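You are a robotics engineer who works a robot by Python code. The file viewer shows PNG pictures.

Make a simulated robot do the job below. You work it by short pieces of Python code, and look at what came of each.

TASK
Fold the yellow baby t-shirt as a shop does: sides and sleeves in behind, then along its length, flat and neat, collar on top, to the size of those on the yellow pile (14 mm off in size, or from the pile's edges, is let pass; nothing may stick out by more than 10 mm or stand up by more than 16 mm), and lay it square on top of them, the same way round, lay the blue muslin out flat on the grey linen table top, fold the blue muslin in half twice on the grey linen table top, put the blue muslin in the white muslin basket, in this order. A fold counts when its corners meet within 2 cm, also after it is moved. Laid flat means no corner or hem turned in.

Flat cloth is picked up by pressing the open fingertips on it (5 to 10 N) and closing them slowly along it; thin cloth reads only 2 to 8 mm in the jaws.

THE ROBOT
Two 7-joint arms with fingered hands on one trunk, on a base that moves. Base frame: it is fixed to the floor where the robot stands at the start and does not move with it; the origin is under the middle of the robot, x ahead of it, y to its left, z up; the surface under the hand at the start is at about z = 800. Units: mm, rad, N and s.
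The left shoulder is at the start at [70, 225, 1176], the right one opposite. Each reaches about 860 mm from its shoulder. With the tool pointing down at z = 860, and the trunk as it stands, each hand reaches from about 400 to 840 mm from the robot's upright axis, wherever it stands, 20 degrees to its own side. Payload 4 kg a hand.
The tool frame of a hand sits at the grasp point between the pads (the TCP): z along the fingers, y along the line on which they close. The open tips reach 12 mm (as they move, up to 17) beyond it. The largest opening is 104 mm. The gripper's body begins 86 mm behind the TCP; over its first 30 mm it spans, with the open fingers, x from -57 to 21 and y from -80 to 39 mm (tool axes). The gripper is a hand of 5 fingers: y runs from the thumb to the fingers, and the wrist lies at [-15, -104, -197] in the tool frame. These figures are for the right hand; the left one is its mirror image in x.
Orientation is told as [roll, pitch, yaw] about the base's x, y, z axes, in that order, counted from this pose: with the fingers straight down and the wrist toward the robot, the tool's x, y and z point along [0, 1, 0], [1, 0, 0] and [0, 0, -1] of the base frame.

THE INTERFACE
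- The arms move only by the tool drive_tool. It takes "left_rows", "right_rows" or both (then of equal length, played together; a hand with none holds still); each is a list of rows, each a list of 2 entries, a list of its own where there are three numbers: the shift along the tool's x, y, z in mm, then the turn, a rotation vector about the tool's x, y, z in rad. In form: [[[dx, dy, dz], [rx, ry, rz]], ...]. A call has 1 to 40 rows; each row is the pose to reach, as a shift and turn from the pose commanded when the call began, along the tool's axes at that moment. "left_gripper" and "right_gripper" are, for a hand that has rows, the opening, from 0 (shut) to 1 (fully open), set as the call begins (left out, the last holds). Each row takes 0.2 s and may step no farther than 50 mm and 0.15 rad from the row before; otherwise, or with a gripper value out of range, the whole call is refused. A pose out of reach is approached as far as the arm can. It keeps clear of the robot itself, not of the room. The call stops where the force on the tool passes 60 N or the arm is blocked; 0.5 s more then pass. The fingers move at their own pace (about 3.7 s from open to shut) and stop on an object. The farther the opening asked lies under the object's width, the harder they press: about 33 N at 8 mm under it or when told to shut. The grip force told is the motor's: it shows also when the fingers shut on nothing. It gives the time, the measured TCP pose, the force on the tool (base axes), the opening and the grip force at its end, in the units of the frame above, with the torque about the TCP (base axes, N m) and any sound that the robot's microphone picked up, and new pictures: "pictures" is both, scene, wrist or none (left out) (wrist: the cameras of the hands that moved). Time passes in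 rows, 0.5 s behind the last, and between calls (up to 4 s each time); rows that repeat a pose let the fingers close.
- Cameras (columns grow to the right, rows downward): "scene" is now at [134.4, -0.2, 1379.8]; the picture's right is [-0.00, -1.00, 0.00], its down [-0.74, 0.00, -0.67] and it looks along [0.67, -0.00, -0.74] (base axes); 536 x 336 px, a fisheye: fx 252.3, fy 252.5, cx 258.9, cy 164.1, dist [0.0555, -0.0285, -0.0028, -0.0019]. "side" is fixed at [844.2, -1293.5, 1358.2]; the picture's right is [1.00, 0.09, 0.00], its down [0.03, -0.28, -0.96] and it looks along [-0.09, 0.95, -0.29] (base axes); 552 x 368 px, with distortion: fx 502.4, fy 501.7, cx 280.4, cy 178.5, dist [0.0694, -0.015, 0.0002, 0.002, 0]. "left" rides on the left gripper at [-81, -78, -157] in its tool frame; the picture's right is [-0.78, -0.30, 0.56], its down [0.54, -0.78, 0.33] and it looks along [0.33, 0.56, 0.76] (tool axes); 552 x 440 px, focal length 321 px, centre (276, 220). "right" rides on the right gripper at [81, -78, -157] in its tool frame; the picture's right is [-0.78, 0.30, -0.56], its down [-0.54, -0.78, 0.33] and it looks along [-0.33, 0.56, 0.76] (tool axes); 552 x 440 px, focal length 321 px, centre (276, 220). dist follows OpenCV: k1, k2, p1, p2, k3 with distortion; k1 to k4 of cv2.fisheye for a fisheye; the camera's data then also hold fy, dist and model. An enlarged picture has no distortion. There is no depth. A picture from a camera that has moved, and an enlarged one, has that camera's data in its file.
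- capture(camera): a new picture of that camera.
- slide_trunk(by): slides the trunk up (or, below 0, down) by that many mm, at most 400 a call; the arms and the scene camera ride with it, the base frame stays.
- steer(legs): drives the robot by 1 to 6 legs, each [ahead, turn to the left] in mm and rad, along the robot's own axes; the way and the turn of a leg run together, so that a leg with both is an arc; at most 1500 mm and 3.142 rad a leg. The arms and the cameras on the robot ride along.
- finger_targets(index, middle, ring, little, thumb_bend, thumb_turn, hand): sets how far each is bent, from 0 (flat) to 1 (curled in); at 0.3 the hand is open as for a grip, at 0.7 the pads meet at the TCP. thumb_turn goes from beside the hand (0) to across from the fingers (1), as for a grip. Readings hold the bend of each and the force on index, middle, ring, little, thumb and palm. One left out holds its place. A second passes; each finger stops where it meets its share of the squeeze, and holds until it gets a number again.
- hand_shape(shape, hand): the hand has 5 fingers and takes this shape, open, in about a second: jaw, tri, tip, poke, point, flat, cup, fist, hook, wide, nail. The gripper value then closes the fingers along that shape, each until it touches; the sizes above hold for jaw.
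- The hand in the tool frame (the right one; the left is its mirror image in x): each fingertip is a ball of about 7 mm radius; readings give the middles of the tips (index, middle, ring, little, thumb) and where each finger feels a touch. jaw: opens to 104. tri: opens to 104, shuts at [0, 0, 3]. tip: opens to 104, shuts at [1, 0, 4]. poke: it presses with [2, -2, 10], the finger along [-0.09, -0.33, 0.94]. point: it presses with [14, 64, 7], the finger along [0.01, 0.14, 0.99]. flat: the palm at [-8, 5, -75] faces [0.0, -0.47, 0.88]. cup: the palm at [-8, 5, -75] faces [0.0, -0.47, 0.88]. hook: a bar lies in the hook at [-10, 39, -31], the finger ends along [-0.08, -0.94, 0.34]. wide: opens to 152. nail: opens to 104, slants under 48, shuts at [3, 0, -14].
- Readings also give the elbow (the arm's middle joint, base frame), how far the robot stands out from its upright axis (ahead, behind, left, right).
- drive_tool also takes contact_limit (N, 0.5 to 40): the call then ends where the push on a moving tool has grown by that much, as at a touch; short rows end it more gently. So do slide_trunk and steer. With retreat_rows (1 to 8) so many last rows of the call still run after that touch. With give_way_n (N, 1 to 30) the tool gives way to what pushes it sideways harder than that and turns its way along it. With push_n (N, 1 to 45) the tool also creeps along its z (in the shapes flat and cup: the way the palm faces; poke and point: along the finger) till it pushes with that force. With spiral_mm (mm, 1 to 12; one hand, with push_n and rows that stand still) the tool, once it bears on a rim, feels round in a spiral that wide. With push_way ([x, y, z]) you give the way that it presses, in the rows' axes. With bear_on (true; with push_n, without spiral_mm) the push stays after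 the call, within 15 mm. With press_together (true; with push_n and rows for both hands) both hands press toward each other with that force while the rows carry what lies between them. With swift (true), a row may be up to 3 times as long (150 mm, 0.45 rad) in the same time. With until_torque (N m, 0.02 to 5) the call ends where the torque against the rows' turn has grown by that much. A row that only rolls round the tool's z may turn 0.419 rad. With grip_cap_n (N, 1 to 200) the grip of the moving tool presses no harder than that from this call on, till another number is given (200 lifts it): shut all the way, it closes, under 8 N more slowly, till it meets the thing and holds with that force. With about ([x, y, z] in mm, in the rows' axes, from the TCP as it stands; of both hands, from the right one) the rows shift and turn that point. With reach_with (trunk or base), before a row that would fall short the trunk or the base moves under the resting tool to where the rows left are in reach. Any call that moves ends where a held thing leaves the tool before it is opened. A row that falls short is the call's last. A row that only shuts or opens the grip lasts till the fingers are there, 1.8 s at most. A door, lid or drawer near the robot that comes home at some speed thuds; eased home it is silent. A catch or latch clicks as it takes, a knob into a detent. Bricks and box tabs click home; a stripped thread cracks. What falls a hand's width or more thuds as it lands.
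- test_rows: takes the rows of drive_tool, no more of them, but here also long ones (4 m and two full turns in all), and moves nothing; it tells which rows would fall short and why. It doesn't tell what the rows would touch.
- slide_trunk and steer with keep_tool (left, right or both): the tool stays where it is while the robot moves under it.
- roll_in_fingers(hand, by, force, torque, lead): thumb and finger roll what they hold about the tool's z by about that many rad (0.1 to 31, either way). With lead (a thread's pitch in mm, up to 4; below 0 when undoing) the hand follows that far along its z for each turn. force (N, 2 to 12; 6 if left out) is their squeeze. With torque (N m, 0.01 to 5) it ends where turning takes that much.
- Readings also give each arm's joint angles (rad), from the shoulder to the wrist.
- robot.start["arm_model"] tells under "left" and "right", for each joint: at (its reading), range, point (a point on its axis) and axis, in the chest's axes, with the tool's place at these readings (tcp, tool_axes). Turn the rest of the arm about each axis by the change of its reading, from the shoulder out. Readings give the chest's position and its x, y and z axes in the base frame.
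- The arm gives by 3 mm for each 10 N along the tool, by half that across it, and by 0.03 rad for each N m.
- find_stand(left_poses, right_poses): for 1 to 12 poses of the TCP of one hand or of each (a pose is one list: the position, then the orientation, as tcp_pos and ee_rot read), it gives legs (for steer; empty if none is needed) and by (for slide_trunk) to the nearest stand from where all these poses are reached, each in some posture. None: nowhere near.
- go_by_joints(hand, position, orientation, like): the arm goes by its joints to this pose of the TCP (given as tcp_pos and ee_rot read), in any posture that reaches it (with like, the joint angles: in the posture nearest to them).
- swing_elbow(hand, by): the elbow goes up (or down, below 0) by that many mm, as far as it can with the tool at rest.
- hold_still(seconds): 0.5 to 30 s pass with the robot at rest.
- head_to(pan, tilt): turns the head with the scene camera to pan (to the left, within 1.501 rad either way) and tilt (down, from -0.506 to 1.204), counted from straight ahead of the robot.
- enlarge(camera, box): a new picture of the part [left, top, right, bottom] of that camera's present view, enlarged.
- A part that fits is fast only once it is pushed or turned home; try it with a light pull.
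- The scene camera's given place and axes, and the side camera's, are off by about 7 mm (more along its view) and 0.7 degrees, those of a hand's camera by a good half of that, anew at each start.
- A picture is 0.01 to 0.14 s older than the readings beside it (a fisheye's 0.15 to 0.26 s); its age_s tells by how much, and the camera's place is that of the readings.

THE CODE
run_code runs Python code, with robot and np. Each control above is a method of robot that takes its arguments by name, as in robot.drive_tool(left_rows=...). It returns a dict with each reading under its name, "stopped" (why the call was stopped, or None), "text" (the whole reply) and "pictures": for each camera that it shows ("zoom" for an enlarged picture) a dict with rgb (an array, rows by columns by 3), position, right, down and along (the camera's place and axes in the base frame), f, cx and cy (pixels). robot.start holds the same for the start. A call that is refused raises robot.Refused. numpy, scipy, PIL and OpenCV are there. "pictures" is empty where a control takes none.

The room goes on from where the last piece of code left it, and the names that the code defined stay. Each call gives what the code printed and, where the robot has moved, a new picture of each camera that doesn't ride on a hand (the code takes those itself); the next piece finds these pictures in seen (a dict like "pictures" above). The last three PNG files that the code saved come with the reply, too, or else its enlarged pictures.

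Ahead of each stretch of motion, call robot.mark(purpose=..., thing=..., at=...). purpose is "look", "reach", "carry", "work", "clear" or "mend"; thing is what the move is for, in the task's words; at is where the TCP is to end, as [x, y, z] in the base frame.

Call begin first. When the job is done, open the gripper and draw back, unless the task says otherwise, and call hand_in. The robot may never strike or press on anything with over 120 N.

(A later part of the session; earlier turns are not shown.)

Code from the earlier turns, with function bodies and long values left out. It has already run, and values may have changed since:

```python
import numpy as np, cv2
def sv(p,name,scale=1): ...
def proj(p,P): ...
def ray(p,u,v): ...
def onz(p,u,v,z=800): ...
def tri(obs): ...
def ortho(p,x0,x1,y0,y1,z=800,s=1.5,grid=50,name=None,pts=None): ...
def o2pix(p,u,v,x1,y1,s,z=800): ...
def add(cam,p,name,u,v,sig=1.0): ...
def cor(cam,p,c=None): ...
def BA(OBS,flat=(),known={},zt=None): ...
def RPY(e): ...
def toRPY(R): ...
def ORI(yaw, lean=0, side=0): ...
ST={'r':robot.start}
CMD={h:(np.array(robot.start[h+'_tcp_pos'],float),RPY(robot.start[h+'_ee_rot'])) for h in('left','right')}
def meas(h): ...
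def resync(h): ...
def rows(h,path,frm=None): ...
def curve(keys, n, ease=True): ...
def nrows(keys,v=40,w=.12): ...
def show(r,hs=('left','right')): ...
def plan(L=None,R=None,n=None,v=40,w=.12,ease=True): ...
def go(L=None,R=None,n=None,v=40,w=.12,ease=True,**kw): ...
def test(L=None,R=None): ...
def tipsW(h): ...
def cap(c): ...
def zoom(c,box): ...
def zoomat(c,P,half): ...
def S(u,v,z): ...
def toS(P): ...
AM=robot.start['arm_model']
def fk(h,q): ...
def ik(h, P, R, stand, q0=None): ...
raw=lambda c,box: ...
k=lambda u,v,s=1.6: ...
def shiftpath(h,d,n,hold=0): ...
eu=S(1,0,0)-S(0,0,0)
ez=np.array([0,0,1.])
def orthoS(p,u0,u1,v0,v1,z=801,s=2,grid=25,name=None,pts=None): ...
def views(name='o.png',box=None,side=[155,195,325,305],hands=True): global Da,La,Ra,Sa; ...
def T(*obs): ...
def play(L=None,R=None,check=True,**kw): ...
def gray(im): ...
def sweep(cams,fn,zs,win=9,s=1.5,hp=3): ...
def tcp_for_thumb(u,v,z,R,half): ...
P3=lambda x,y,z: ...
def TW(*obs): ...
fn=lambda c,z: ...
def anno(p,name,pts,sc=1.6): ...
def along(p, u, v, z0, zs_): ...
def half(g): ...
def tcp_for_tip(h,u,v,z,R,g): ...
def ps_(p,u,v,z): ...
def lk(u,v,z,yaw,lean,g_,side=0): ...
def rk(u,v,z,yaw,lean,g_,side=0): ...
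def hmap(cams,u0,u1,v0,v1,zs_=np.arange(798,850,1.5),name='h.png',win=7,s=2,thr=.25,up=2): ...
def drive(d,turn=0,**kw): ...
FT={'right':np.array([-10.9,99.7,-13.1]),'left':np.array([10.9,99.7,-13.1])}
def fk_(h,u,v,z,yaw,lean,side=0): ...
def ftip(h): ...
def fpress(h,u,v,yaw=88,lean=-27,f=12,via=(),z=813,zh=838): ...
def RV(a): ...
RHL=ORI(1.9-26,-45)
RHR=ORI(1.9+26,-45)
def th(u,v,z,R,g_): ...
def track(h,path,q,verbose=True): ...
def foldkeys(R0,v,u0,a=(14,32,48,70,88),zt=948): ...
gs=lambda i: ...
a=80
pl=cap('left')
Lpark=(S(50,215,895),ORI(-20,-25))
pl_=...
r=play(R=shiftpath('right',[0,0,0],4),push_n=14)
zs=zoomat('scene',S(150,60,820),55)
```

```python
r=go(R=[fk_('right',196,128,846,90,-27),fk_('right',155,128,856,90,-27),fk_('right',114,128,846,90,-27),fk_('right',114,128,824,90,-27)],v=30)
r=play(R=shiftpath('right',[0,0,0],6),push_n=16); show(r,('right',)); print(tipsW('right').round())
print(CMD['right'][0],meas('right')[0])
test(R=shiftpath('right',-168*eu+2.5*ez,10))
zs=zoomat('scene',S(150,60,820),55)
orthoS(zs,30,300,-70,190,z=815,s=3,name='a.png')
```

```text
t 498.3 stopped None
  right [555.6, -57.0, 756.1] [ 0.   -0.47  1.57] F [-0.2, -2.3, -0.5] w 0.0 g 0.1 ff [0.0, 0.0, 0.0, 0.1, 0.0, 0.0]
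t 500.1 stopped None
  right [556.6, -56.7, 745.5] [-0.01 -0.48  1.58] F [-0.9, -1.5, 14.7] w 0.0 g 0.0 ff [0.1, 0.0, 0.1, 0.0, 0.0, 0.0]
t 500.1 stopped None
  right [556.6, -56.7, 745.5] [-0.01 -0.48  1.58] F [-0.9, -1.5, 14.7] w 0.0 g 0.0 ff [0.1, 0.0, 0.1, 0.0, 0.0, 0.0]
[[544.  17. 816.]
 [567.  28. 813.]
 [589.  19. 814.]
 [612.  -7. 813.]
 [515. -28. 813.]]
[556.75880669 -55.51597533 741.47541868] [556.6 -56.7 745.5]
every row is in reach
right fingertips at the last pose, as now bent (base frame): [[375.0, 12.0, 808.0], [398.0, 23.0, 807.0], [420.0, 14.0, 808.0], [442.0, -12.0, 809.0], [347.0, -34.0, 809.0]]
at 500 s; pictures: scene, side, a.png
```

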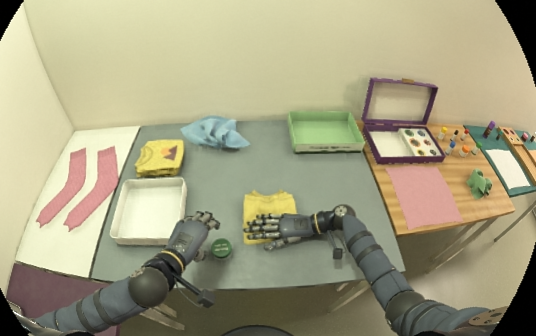

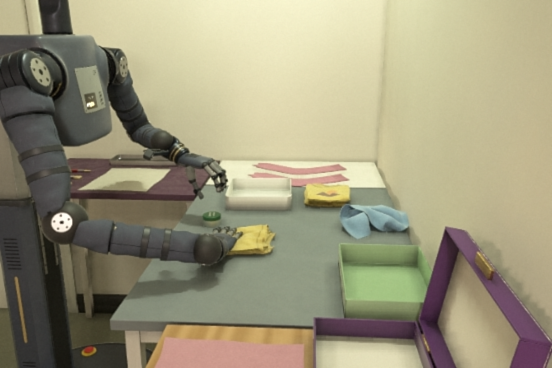

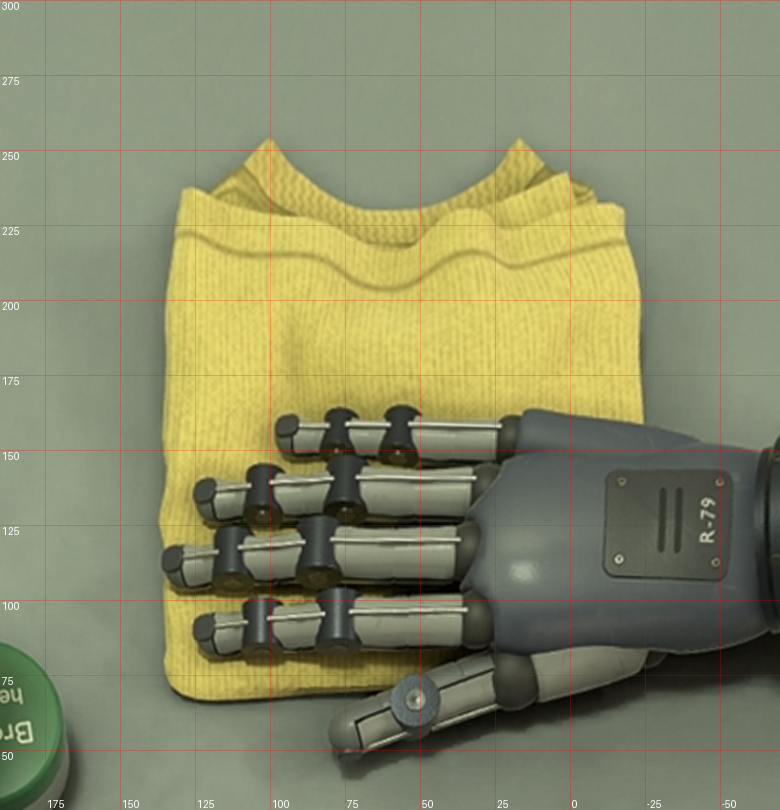

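```python
robot.mark(purpose='carry',thing='yellow baby t-shirt: slide its fold over the table edge',at=[float(x) for x in CMD['right'][0]-160*eu])
p0,R0=CMD['right']
r=play(R=curve([(p0,R0),(p0-10*eu+2.5*ez,R0),(p0-160*eu+2.5*ez,R0)],12)); show(r,('right',)); print(tipsW('right').round())
zs=zoomat('scene',S(0,60,820),70)
orthoS(zs,-130,140,-70,190,z=815,s=3,name='a.png')
sv(zoomat('side',S(0,60,820),60),'c.png',1.5)
```

```text
t 503.1 stopped None
  right [396.9, -62.1, 745.8] [-0.01 -0.49  1.57] F [0.8, -1.2, 8.7] w 95.9 g 0.1 ff [0.0, 0.1, 0.1, 0.0, 0.0, 0.0]
t 503.1 stopped None
  right [396.9, -62.1, 745.8] [-0.01 -0.49  1.57] F [0.8, -1.2, 8.7] w 95.9 g 0.1 ff [0.0, 0.1, 0.1, 0.0, 0.0, 0.0]
[[384.  11. 808.]
 [406.  23. 813.]
 [429.  13. 815.]
 [452. -12. 813.]
 [356. -33. 814.]]
at 503 s; pictures: scene, side, a.png, c.png
```

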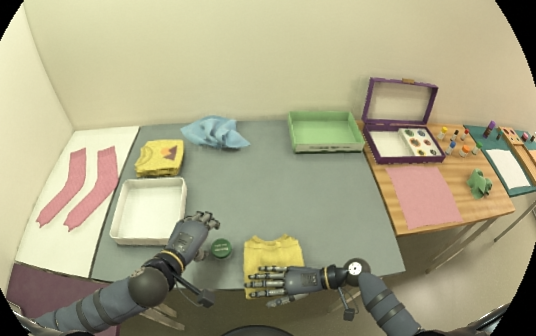

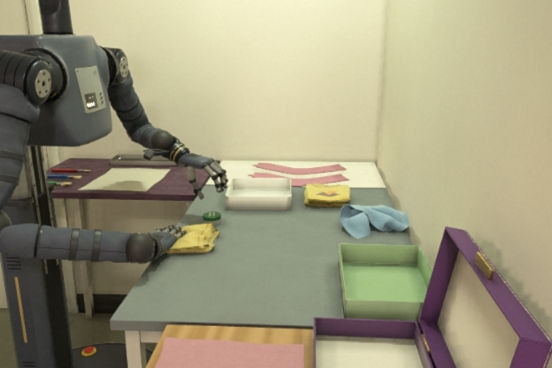

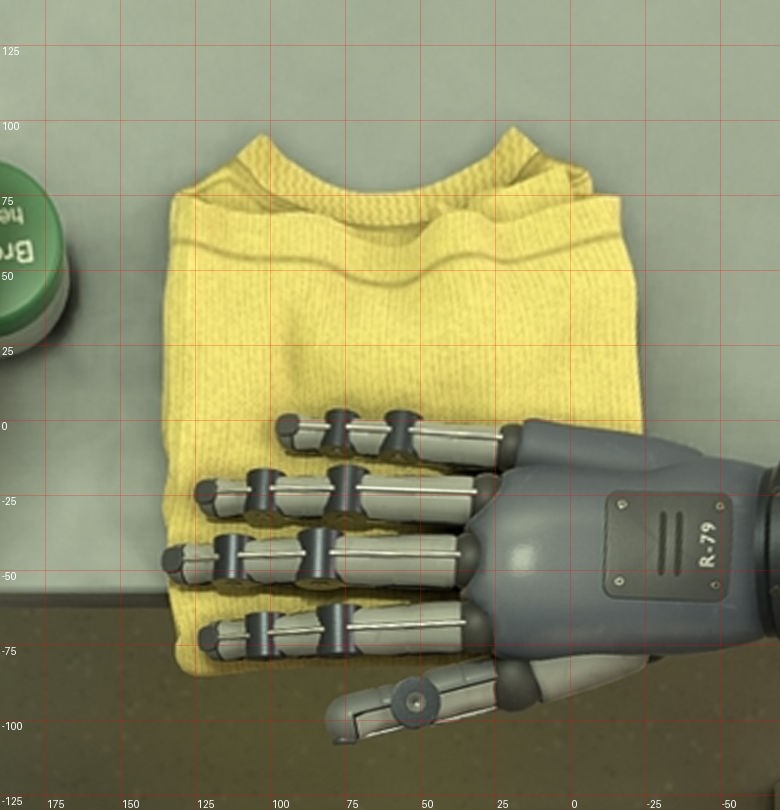

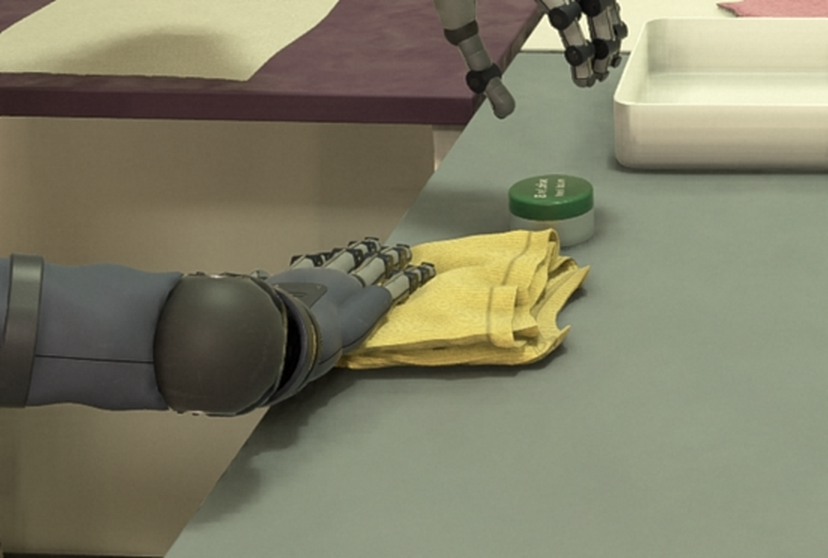

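```python
p0,R0=CMD['right']
r=play(R=shiftpath('right',-8*eu,2))
robot.mark(purpose='reach',thing='yellow baby t-shirt: its fold',at=[float(x) for x in S(-62,56,815)])
p0,R0=CMD['right']
RCL=ORI(1.9,-45)
g=0.62
pre=th(-105,56,778,RCL,g)
print(pre[0],toS(pre[0]))
KR=[(p0+40*ez,R0),(S(-10,-70,850),ORI(65,-15)),(S(20,-190,900),ORI(30,-5))]
KL=[(S(10,200,890),ORI(-18,-28)),(S(-70,150,860),ORI(-10,-38)),(S(-95,80,815),ORI(0,-45)),pre]
pl_=plan(L=KL,R=KR,v=35); test(**pl_); print(len(pl_['L']))
```

```text
t 504.1 stopped None
  right [389.8, -62.2, 746.1] [-0.01 -0.48  1.57] F [2.4, -1.0, 7.8] w 0.0 g 0.0 ff [0.0, 0.0, 0.0, 0.1, 0.1, 0.0]
[375.66585758 -49.85073984 808.22174383] [-79.02089686  56.        ]
every row is in reach
left fingertips at the last pose, as now bent (base frame): [[403.0, -55.0, 831.0], [402.0, -38.0, 831.0], [399.0, -21.0, 834.0], [392.0, -7.0, 844.0], [351.0, -51.0, 780.0]]
right fingertips at the last pose, as now bent (base frame): [[559.0, -235.0, 932.0], [579.0, -248.0, 927.0], [583.0, -272.0, 932.0], [573.0, -302.0, 943.0], [509.0, -230.0, 951.0]]
14
at 504 s; pictures: scene, side
```

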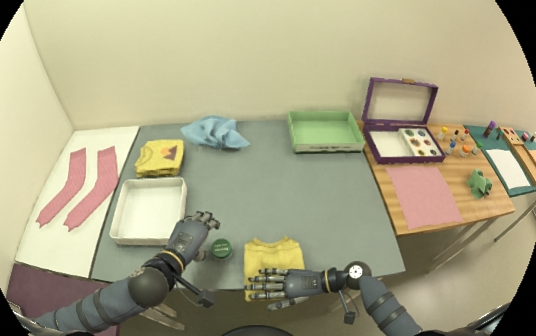

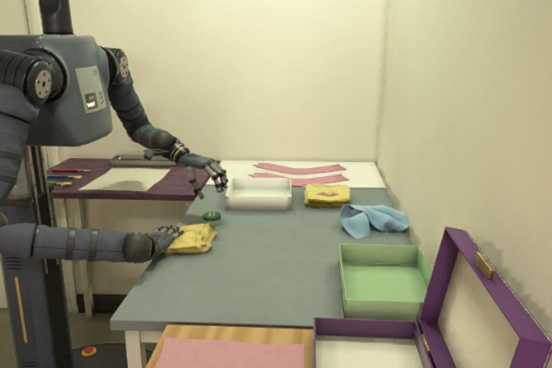

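```python
pre=th(-118,56,786,RCL,g)
KL=[(S(10,200,890),ORI(-18,-28)),(S(-70,150,865),ORI(-10,-38)),(S(-97,85,828),ORI(0,-45)),pre]
r=go(L=KL,R=KR,n=16,lg=g); show(r); print(tipsW('left').round())
ps=cap('scene'); pl=cap('left'); pr=cap('right')
zs=zoomat('scene',S(0,60,820),70)
orthoS(zs,-130,140,-70,190,z=815,s=3,name='a.png'); sv(pl,'b.png',1.5)
sv(zoomat('side',S(-40,60,820),50),'c.png',1.5)
```

```text
t 507.9 stopped None
  left [362.5, -50.6, 817.0] [ 0.   -0.78  0.03] F [-0.3, -0.3, 2.4] w 64.8 g 0.1 ff [0.0, 0.0, 0.1, 0.0, 0.1, 0.0]
  right [483.6, -292.2, 900.6] [-0.01 -0.07  0.52] F [0.5, -1.8, 0.5] w 0.0 g 0.0 ff [0.0, 0.1, 0.0, 0.1, 0.0, 0.0]
t 507.9 stopped None
  left [362.5, -50.6, 817.0] [ 0.   -0.78  0.03] F [-0.3, -0.3, 2.4] w 64.8 g 0.1 ff [0.0, 0.0, 0.1, 0.0, 0.1, 0.0]
  right [483.6, -292.2, 900.6] [-0.01 -0.07  0.52] F [0.5, -1.8, 0.5] w 0.0 g 0.0 ff [0.0, 0.1, 0.0, 0.1, 0.0, 0.0]
[[393. -55. 842.]
 [393. -39. 841.]
 [390. -22. 845.]
 [383.  -7. 854.]
 [336. -51. 787.]]
at 508 s; pictures: scene, side, a.png, b.png, c.png
```

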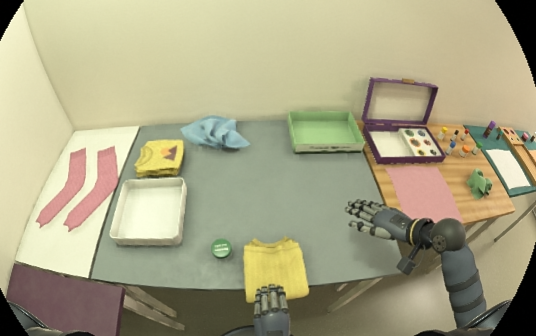

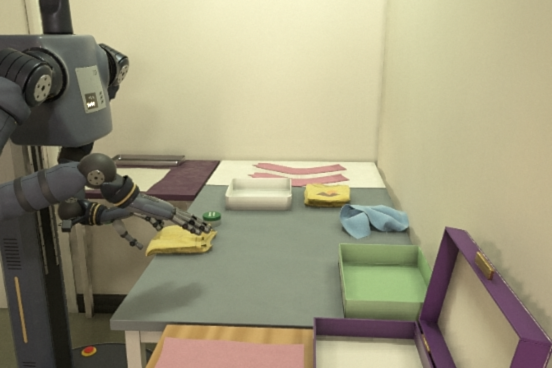

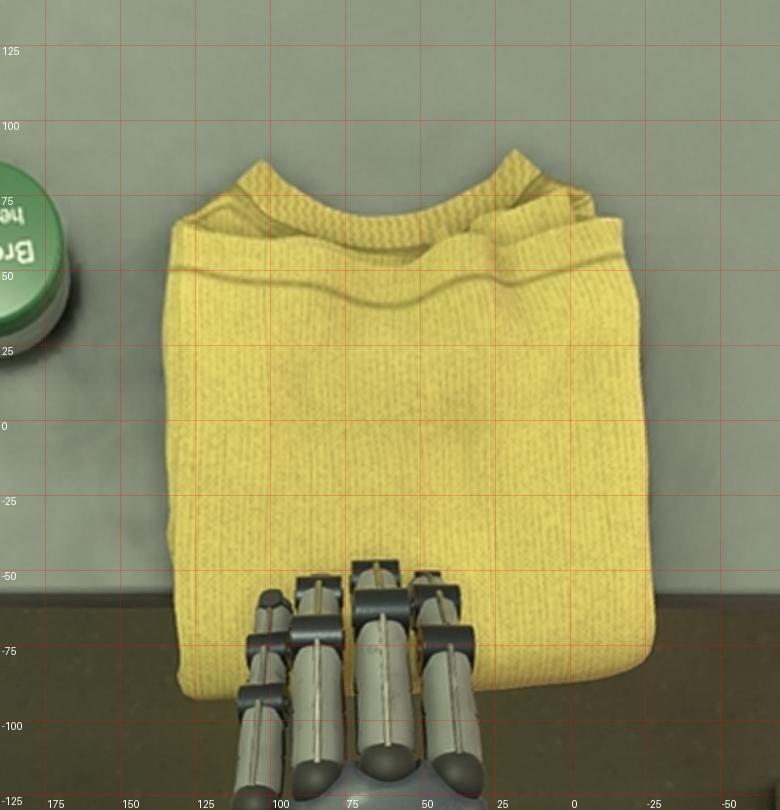

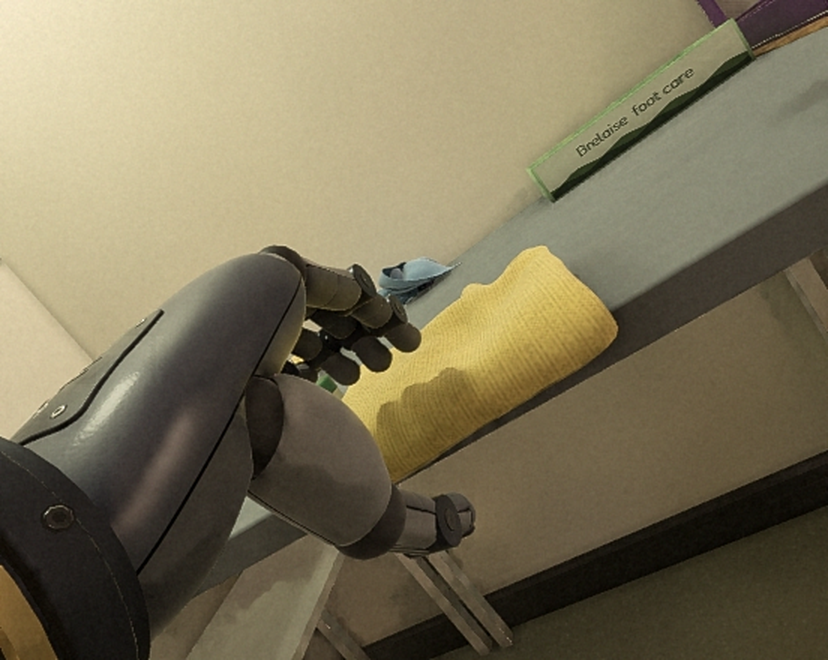

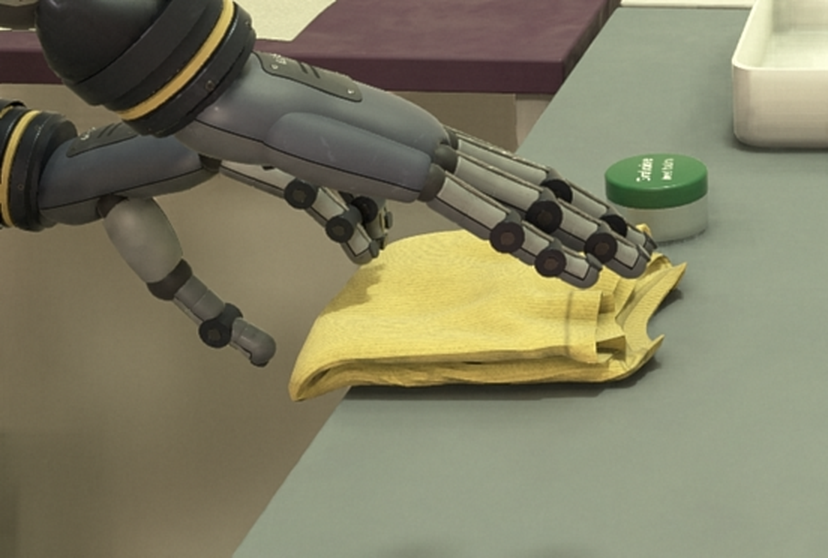

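```python
zsd=zoomat('side',S(-40,60,820),50)
print(T((pl,617,332,1.5),(zsd,292,398,1.5)))
print(T((pl,617,332,1.5),ps_(zs,-80,-24,815)))
# lower silhouette of the fold near the thumb, at u=-88
for uv in [(400,480),(450,446),(500,414),(560,384)]:
    print([ (np.round(toS(X)),X[2].round()) for X in [onz(pl,*k(*uv,1.5),z) for z in (790,795,800)]])
# table edge
for uv in [(700,252),(800,187)]:
    X=onz(pl,*k(*uv,1.5),801); print(np.round(toS(X)))
for v in (160,-50):
    print(np.round(toS(onz(zs,*proj(zs,S(-57,v,815)),801))))
```

```text
(array([-73. , -28.8, 795.9]), array([0.6, 0.6]))
(array([-76.2, -28.1, 797.5]), array([0.5, 0.5]))
[(array([-80.,  88.]), np.float64(790.0)), (array([-91.,  81.]), np.float64(795.0)), (array([-102.,   74.]), np.float64(800.0))]
[(array([-75.,  59.]), np.float64(790.0)), (array([-86.,  54.]), np.float64(795.0)), (array([-97.,  49.]), np.float64(800.0))]
[(array([-71.,  32.]), np.float64(790.0)), (array([-83.,  28.]), np.float64(795.0)), (array([-94.,  25.]), np.float64(800.0))]
[(array([-75.,   2.]), np.float64(790.0)), (array([-86.,  -0.]), np.float64(795.0)), (array([-98.,  -2.]), np.float64(800.0))]
[-56. -72.]
[ -51. -113.]
[-53. 161.]
[-53. -53.]
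at 508 s; pictures: 1175_zoom.png
```

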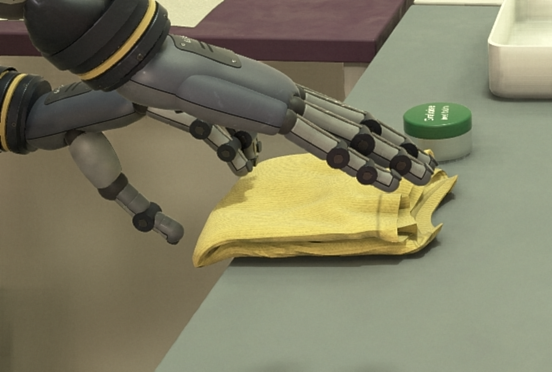

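```python
RCL=ORI(1.9,-56)
g=0.62
K=[th(-105,56,772,ORI(1.9,-52),g),th(-80,56,769,RCL,g),th(-65,56,776,RCL,g),th(-63,56,798,RCL,g)]
for p,R in K: print(np.round(toS(p)),p[2].round(),(p+R@np.array([0,half(g),4]))[2].round())
pl_=plan(L=K,v=15); test(**pl_); print(len(pl_['L']))
```

```text
[-83.  56.] 805.0 834.0
[-60.  56.] 804.0 834.0
[-45.  56.] 811.0 841.0
[-43.  56.] 833.0 863.0
every row is in reach
left fingertips at the last pose, as now bent (base frame): [[436.0, -54.0, 863.0], [435.0, -37.0, 863.0], [432.0, -20.0, 866.0], [423.0, -5.0, 875.0], [391.0, -49.0, 798.0]]
7
at 508 s; pictures: scene, side
```

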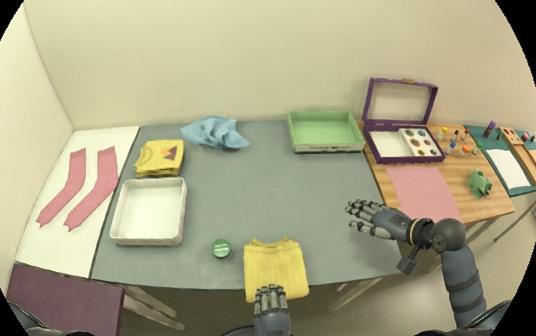

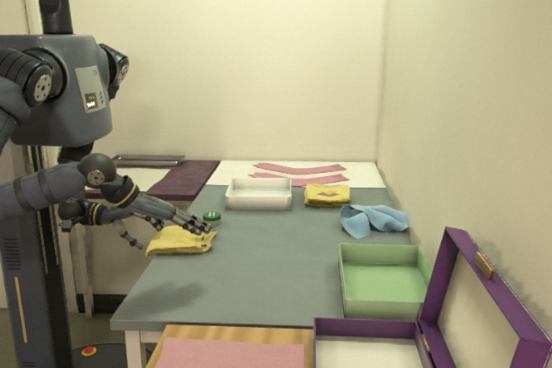

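```python
r=go(L=K,n=9); show(r,('left',)); print(tipsW('left').round())
pl=cap('left'); sv(pl,'b.png',1.5)
sv(zoomat('side',S(-40,60,820),40),'c.png',1.5)
```

```text
t 510.0 stopped None
  left [410.6, -48.7, 832.9] [-0.01 -0.98  0.04] F [0.3, -1.7, 0.9] w 64.8 g 0.0 ff [0.0, 0.0, 0.0, 0.1, 0.0, 0.0]
t 510.0 stopped None
  left [410.6, -48.7, 832.9] [-0.01 -0.98  0.04] F [0.3, -1.7, 0.9] w 64.8 g 0.0 ff [0.0, 0.0, 0.0, 0.1, 0.0, 0.0]
[[436. -54. 863.]
 [436. -37. 862.]
 [433. -20. 866.]
 [423.  -5. 873.]
 [391. -49. 798.]]
at 510 s; pictures: scene, side, b.png, c.png
```

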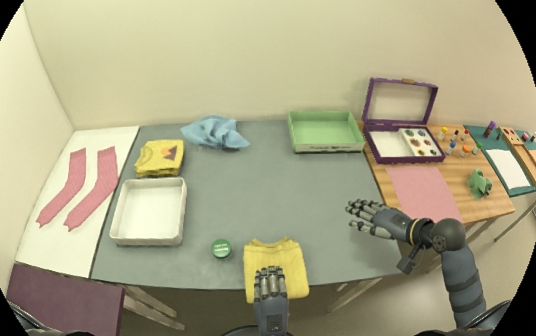

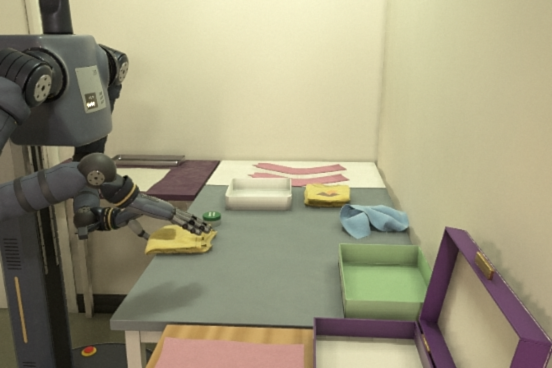

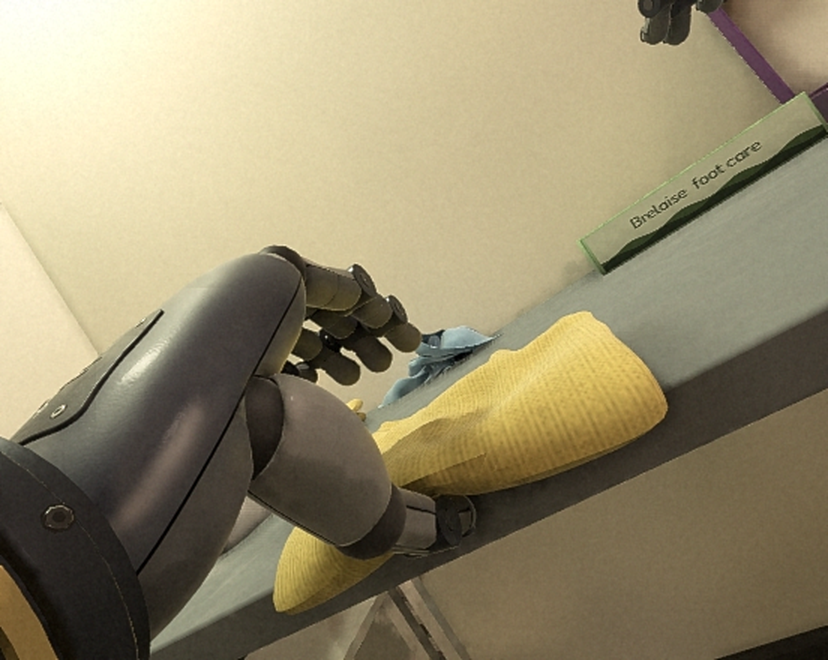

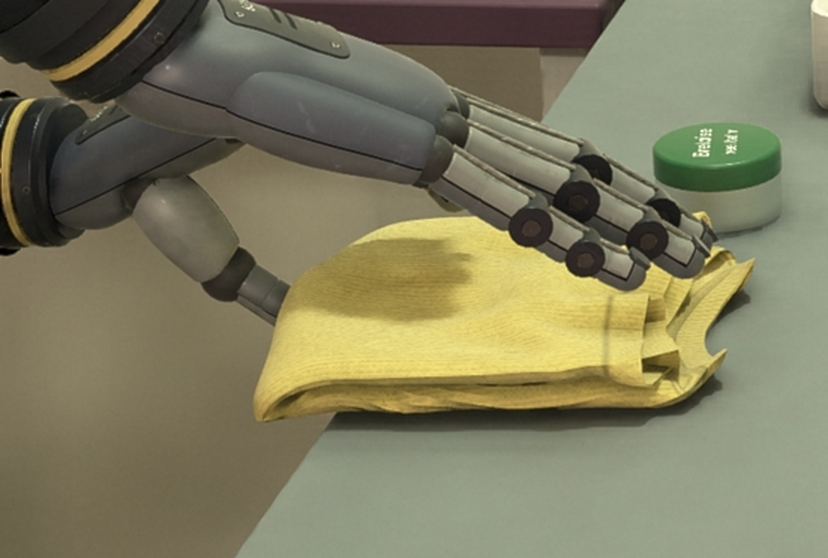

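```python
robot.mark(purpose='reach',thing='yellow baby t-shirt: clamp its fold',at=[float(x) for x in S(-48,56,830)])
p0,R0=CMD['left']
path=curve([(p0,R0),(p0-4*eu+3*ez,R0),(p0-5*eu-3*ez,R0)],9,ease=False); path+=[path[-1]]*5
r=play(L=path,lg=0,grip_cap_n=25); show(r,('left',)); print(tipsW('left').round())
pl=cap('left'); sv(pl,'b.png',1.5)
sv(zoomat('side',S(-40,60,820),40),'c.png',1.5)
zs=zoomat('scene',S(0,60,820),70)
orthoS(zs,-130,140,-70,190,z=820,s=3,name='a.png')
```

```text
t 512.9 stopped None
  left [405.8, -48.5, 830.3] [-0.01 -0.98  0.04] F [0.1, -1.6, 3.9] w 0.0 g 24.5 ff [0.0, 0.0, 0.1, 0.0, 0.0, 0.0]
t 512.9 stopped None
  left [405.8, -48.5, 830.3] [-0.01 -0.98  0.04] F [0.1, -1.6, 3.9] w 0.0 g 24.5 ff [0.0, 0.0, 0.1, 0.0, 0.0, 0.0]
[[413. -54. 832.]
 [412. -38. 830.]
 [405. -20. 830.]
 [396.  -6. 838.]
 [403. -48. 819.]]
at 516 s; pictures: scene, side, b.png, c.png, a.png
```

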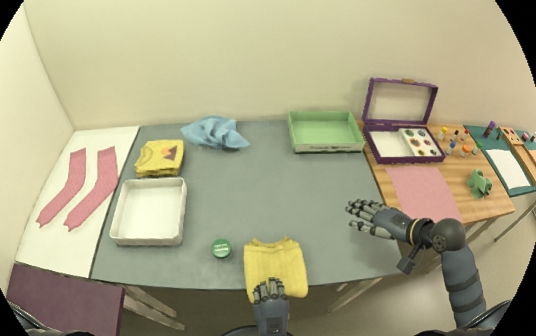

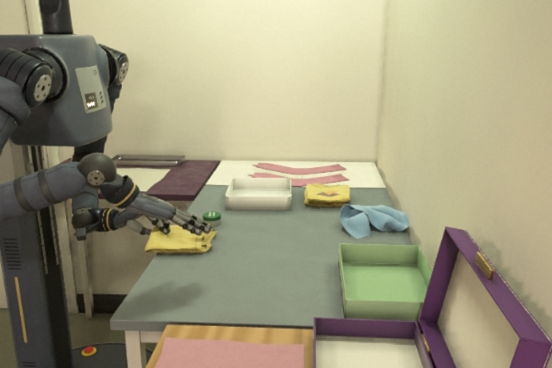

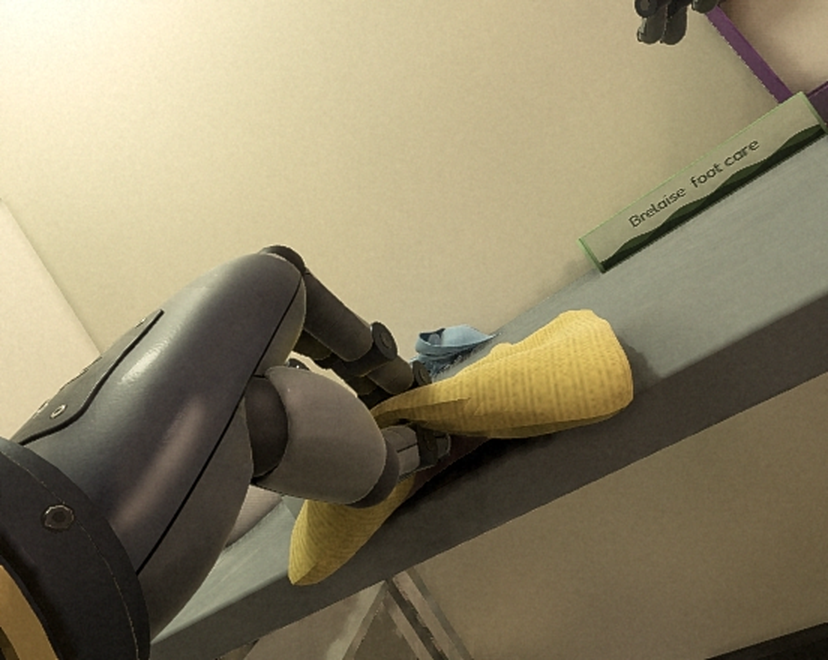

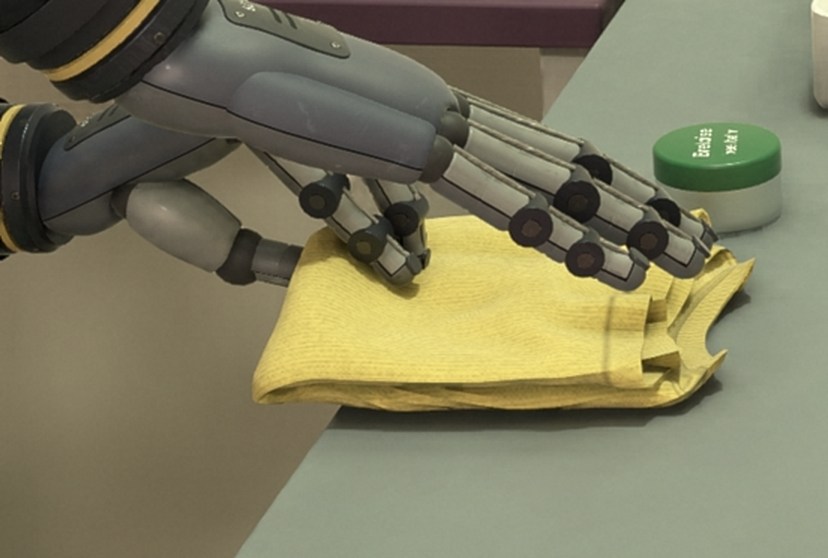

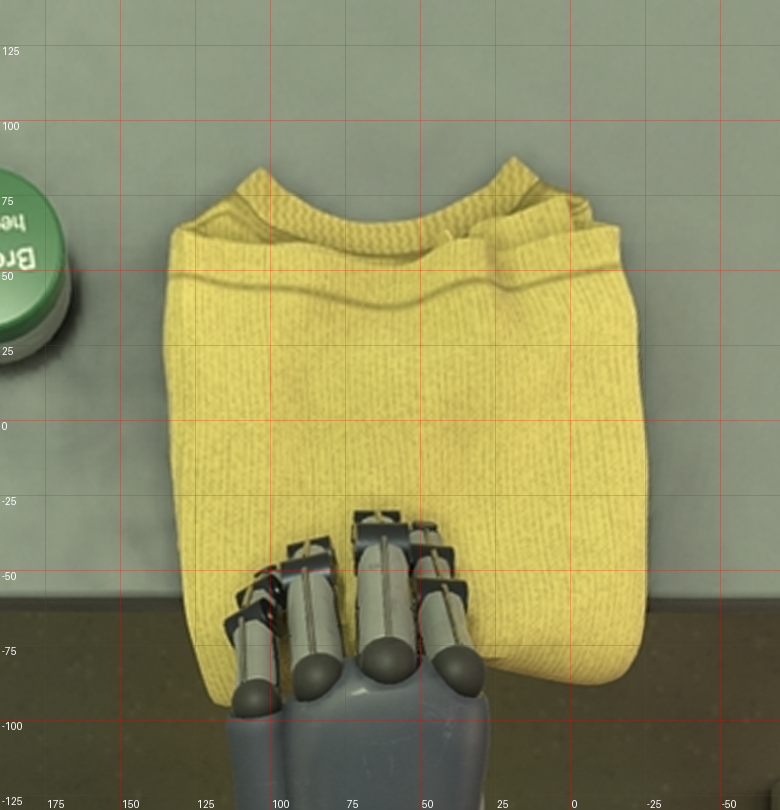

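```python
robot.mark(purpose='carry',thing='yellow baby t-shirt: to the yellow pile',at=[850,300,860])
K=[(S(-42,56,875),ORI(1.9,-46)),(S(-18,58,930),ORI(1.9,-29)),(S(15,62,985),ORI(0,-12)),(S(50,70,1030),ORI(-5,0))]
r=go(L=K,v=22); show(r,('left',))
pl=cap('left'); sv(pl,'b.png',1.5)
sv(zoomat('side',S(50,70,960),60),'c.png',1.5)
sv(zoomat('scene',S(50,70,960),70),'a.png',1.5)
```

```text
Traceback (most recent call last):
  File "code185", line 4, in <module>
    r=go(L=K,v=22); show(r,('left',))
  File "code6", line 57, in go
    def go(L=None,R=None,n=None,v=40,w=.12,ease=True,**kw): return play(**plan(L,R,n,v,w,ease),**kw)
                                                                   ~~~~^^^^^^^^^^^^^^^^^^^^^^^^^^^^^
  File "code36", line 11, in play
    if 'every row' not in t['text']: raise RuntimeError(t['text'])
                                     ^^^^^^^^^^^^^^^^^^^^^^^^^^^^^
RuntimeError: left hand would fall short: row 7, 8, 9, 10, 11, 12, 13, 14 (row 7: the arm would meet the robot's body; short by 15.0 mm and 0.07 rad; another posture of the arm reaches the last pose; with reach_with the robot looks for a place from which the rows are in reach)
left fingertips at the last pose, as now bent (base frame): [[507.0, -38.0, 1026.0], [508.0, -22.0, 1026.0], [505.0, -4.0, 1030.0], [509.0, 11.0, 1043.0], [492.0, -30.0, 1027.0]]
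at 516 s; pictures: scene, side
```

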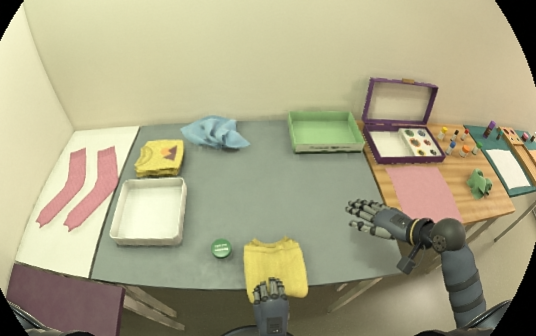

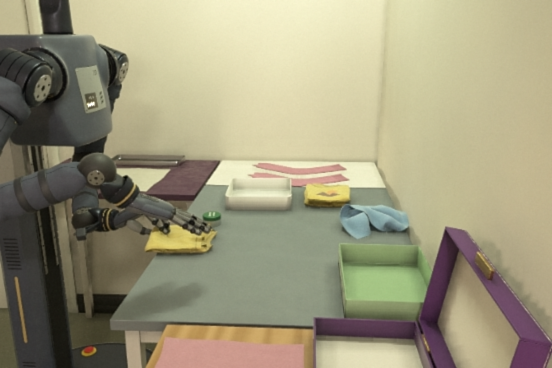

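```python
opts={'A':[(S(-33,56,872),ORI(1.9,-46)),(S(8,60,922),ORI(-3,-30)),(S(60,68,970),ORI(-10,-14)),(S(130,90,1025),ORI(-22,0))],
'B':[(S(-28,56,870),ORI(0,-44)),(S(18,60,918),ORI(-6,-26)),(S(75,70,968),ORI(-14,-10)),(S(150,100,1025),ORI(-28,2))]}
for n,K in opts.items():
    print(n); test(**plan(L=K,v=22))
```

```text
A
every row is in reach
left fingertips at the last pose, as now bent (base frame): [[585.0, -16.0, 1021.0], [590.0, -1.0, 1021.0], [593.0, 17.0, 1025.0], [600.0, 30.0, 1038.0], [572.0, -5.0, 1022.0]]
B
every row is in reach
left fingertips at the last pose, as now bent (base frame): [[603.0, -6.0, 1021.0], [610.0, 9.0, 1021.0], [615.0, 27.0, 1025.0], [624.0, 39.0, 1038.0], [592.0, 7.0, 1022.0]]
at 516 s; pictures: scene, side
```

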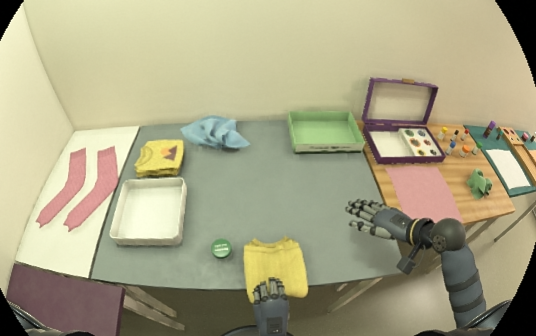

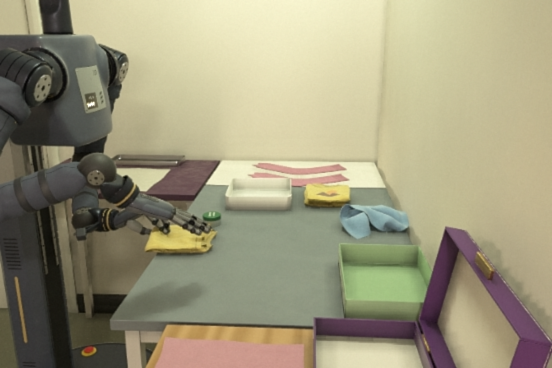

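```python
r=go(L=opts['A'],v=22); show(r,('left',))
pl=cap('left'); sv(pl,'b.png',1.5)
sv(zoomat('side',S(130,90,960),60),'c.png',1.5)
sv(zoomat('scene',S(130,90,960),70),'a.png',1.5)
```

```text
t 519.7 stopped None
  left [582.3, -9.0, 1026.2] [-0.    0.   -0.38] F [0.4, -0.4, 0.9] w 0.0 g 25.2 ff [0.0, 0.1, 0.1, 0.0, 0.0, 0.0]
t 519.7 stopped None
  left [582.3, -9.0, 1026.2] [-0.    0.   -0.38] F [0.4, -0.4, 0.9] w 0.0 g 25.2 ff [0.0, 0.1, 0.1, 0.0, 0.0, 0.0]
at 523 s; pictures: scene, side, b.png, c.png, a.png
```

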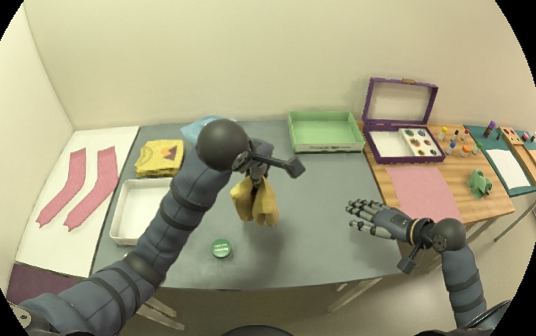

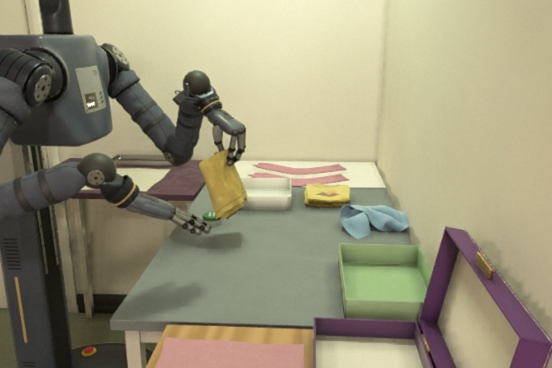

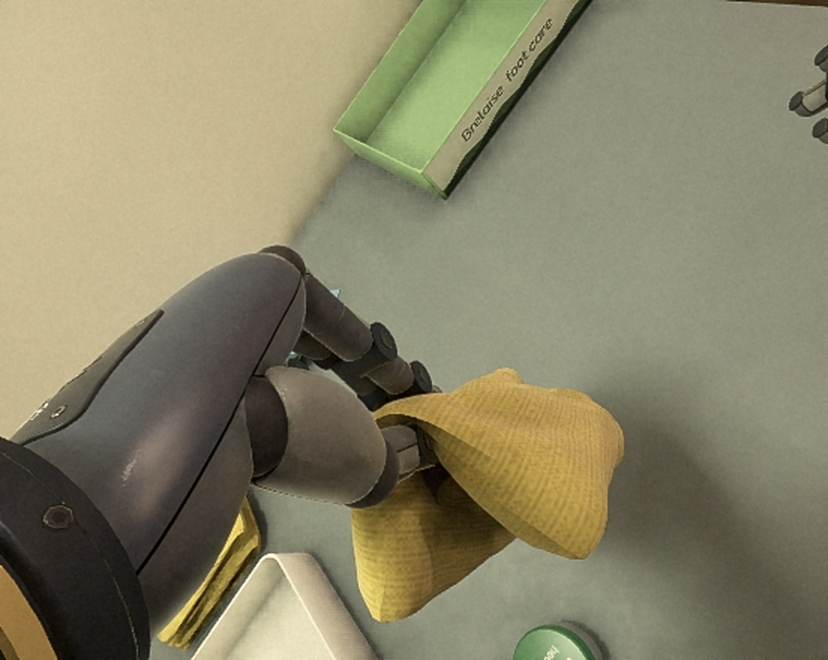

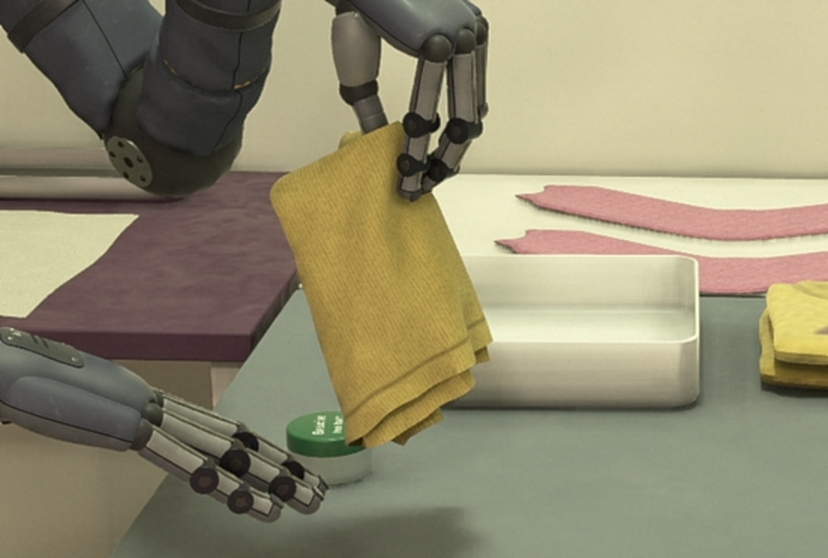

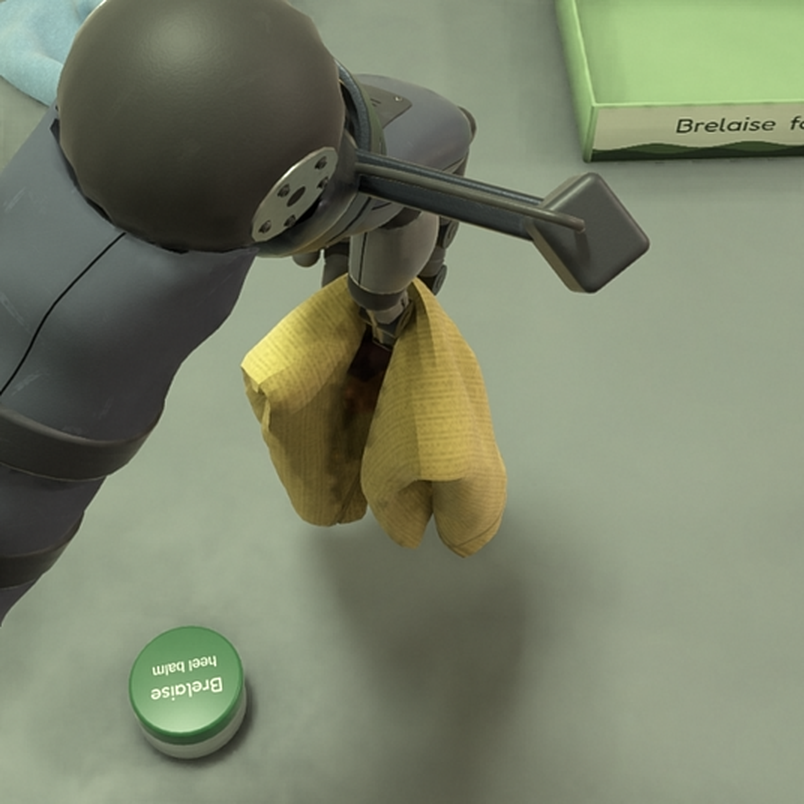

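```python
show(ST['r']); print(ST['r']['robot x, y, heading'])
print([k_ for k_ in ST['r'].keys()])
print(ST['r']['left_joints'] if 'left_joints' in ST['r'] else '')
for j in robot.start['arm_model']['left']['joints'] if 'joints' in robot.start['arm_model']['left'] else []: print(j['range'])
```

```text
t 519.7 stopped None
  left [582.3, -9.0, 1026.2] [-0.    0.   -0.38] F [0.4, -0.4, 0.9] w 0.0 g 25.2 ff [0.0, 0.1, 0.1, 0.0, 0.0, 0.0]
  right [483.5, -292.0, 901.1] [-0.01 -0.07  0.52] F [0.4, -1.5, 0.1] w 0.0 g 0.0 ff [0.0, 0.0, 0.0, 0.0, 0.1, 0.1]
[97.5, 0.9, 0.002]
['stopped', 'text', 'time', 'left_tcp_pos', 'left_ee_rot', 'left_ft_force', 'left_moment', 'left_gripper_width', 'left_grasp_force', 'left_shape', 'left_bend', 'left_finger forces', 'left_fingertips', 'left_joint angles', 'left_elbow', 'right_tcp_pos', 'right_ee_rot', 'right_ft_force', 'right_moment', 'right_gripper_width', 'right_grasp_force', 'right_shape', 'right_bend', 'right_finger forces', 'right_fingertips', 'right_joint angles', 'right_elbow', "left joints allow a turn about the tool's z of", 'trunk travel left (down, up)', 'robot x, y, heading', 'stands out', 'chest position', 'chest axes', 'head pan, tilt', 'pictures']
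at 523 s; pictures: none, as the robot has not moved
```

```python
print(np.round(AM['left']['range'],2).tolist()); q=np.array(ST['r']['left_joint angles']); print(q, ST['r']['chest position'])
for bx in (245,290):
  for cz in (1256,):
    print('base',bx,cz)
    q0=q.copy()
    for P,yaw,ln in [((800,150,1040),-55,20),((850,330,1040),-90,45),((850,400,1010),-90,60),((850,380,960),-90,65),((850,340,915),-90,65),((850,300,870),-90,62),((850,300,870),-90,75),((850,250,870),-90,62)]:
        q0,e,pts=ik('left',np.array(P,float),ORI(yaw,ln),(bx,1,0,cz),q0); print(P,yaw,ln,round(e,1),q0.round(2))
```

```text
[[-1.15, 2.97], [-0.4, 2.57], [-2.57, 2.57], [0.03, 2.51], [-2.86, 2.86], [-2.01, 2.01], [-3.0, 3.0]]
[ 0.621  0.026 -0.66   2.039  0.22  -1.881  0.433] [100.8, -0.2, 1256.0]
base 245 1256
(800, 150, 1040) -55 20 0.0 [ 1.12  0.52 -0.87  1.57  1.19 -1.7  -0.14]
(850, 330, 1040) -90 45 0.0 [ 1.4   0.63 -1.27  1.2   1.24 -1.78 -1.06]
(850, 400, 1010) -90 60 0.0 [ 1.47  0.66 -1.57  1.17  1.17 -1.68 -1.07]
(850, 380, 960) -90 65 0.0 [ 1.43  0.57 -1.72  1.12  1.15 -1.6  -0.96]
(850, 340, 915) -90 65 0.0 [ 1.36  0.46 -1.74  1.05  1.14 -1.55 -0.9 ]
(850, 300, 870) -90 62 0.0 [ 1.29  0.37 -1.72  0.95  1.14 -1.48 -0.88]
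(850, 300, 870) -90 75 0.0 [ 1.24  0.23 -1.75  0.8   0.98 -1.58 -0.85]
(850, 250, 870) -90 62 0.0 [ 1.24  0.26 -1.62  0.89  1.06 -1.55 -0.85]
base 290 1256
(800, 150, 1040) -55 20 0.0 [ 1.12  0.64 -0.94  1.77  1.27 -1.67 -0.  ]
(850, 330, 1040) -90 45 0.0 [ 1.41  0.76 -1.34  1.45  1.33 -1.77 -0.92]
(850, 400, 1010) -90 60 0.0 [ 1.51  0.79 -1.65  1.42  1.22 -1.68 -0.94]
(850, 380, 960) -90 65 0.0 [ 1.42  0.7  -1.69  1.38  1.13 -1.65 -0.84]
(850, 340, 915) -90 65 0.0 [ 1.37  0.59 -1.76  1.31  1.13 -1.59 -0.76]
(850, 300, 870) -90 62 0.0 [ 1.3   0.49 -1.76  1.23  1.13 -1.52 -0.72]
(850, 300, 870) -90 75 0.0 [ 1.28  0.36 -1.85  1.12  1.04 -1.63 -0.66]
(850, 250, 870) -90 62 0.0 [ 1.28  0.38 -1.73  1.19  1.13 -1.56 -0.67]
at 523 s; pictures: none, as the robot has not moved
```

```python
r=drive(160); show(r)
ps=cap('scene')
zp=zoomat('scene',[850,350,838],45); sv(zp,'a.png')
K=[(np.array([800,130,1035.]),ORI(-55,18)),(np.array([848,290,1045.]),ORI(-86,45)),(np.array([850,370,1030.]),ORI(-88,62))]
pl_=plan(L=K,v=28); test(**pl_); print(len(pl_['L']))
```

```text
base [259.1, 1.1, 0.003] None
t 524.8 stopped None
  left [741.5, -8.6, 1026.2] [-0.   -0.   -0.38] F [0.6, -1.6, 0.8] w 0.0 g 25.0 ff [0.1, 0.0, 0.0, 0.0, 0.1, 0.0]
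  right [642.4, -291.5, 901.4] [-0.01 -0.07  0.52] F [1.3, -0.6, 0.6] w 0.0 g 0.2 ff [0.0, 0.0, 0.0, 0.1, 0.0, 0.0]
every row is in reach
left fingertips at the last pose, as now bent (base frame): [[844.0, 372.0, 1023.0], [860.0, 373.0, 1024.0], [878.0, 373.0, 1030.0], [894.0, 360.0, 1033.0], [849.0, 379.0, 1037.0]]
19
at 527 s; pictures: scene, side, a.png
```

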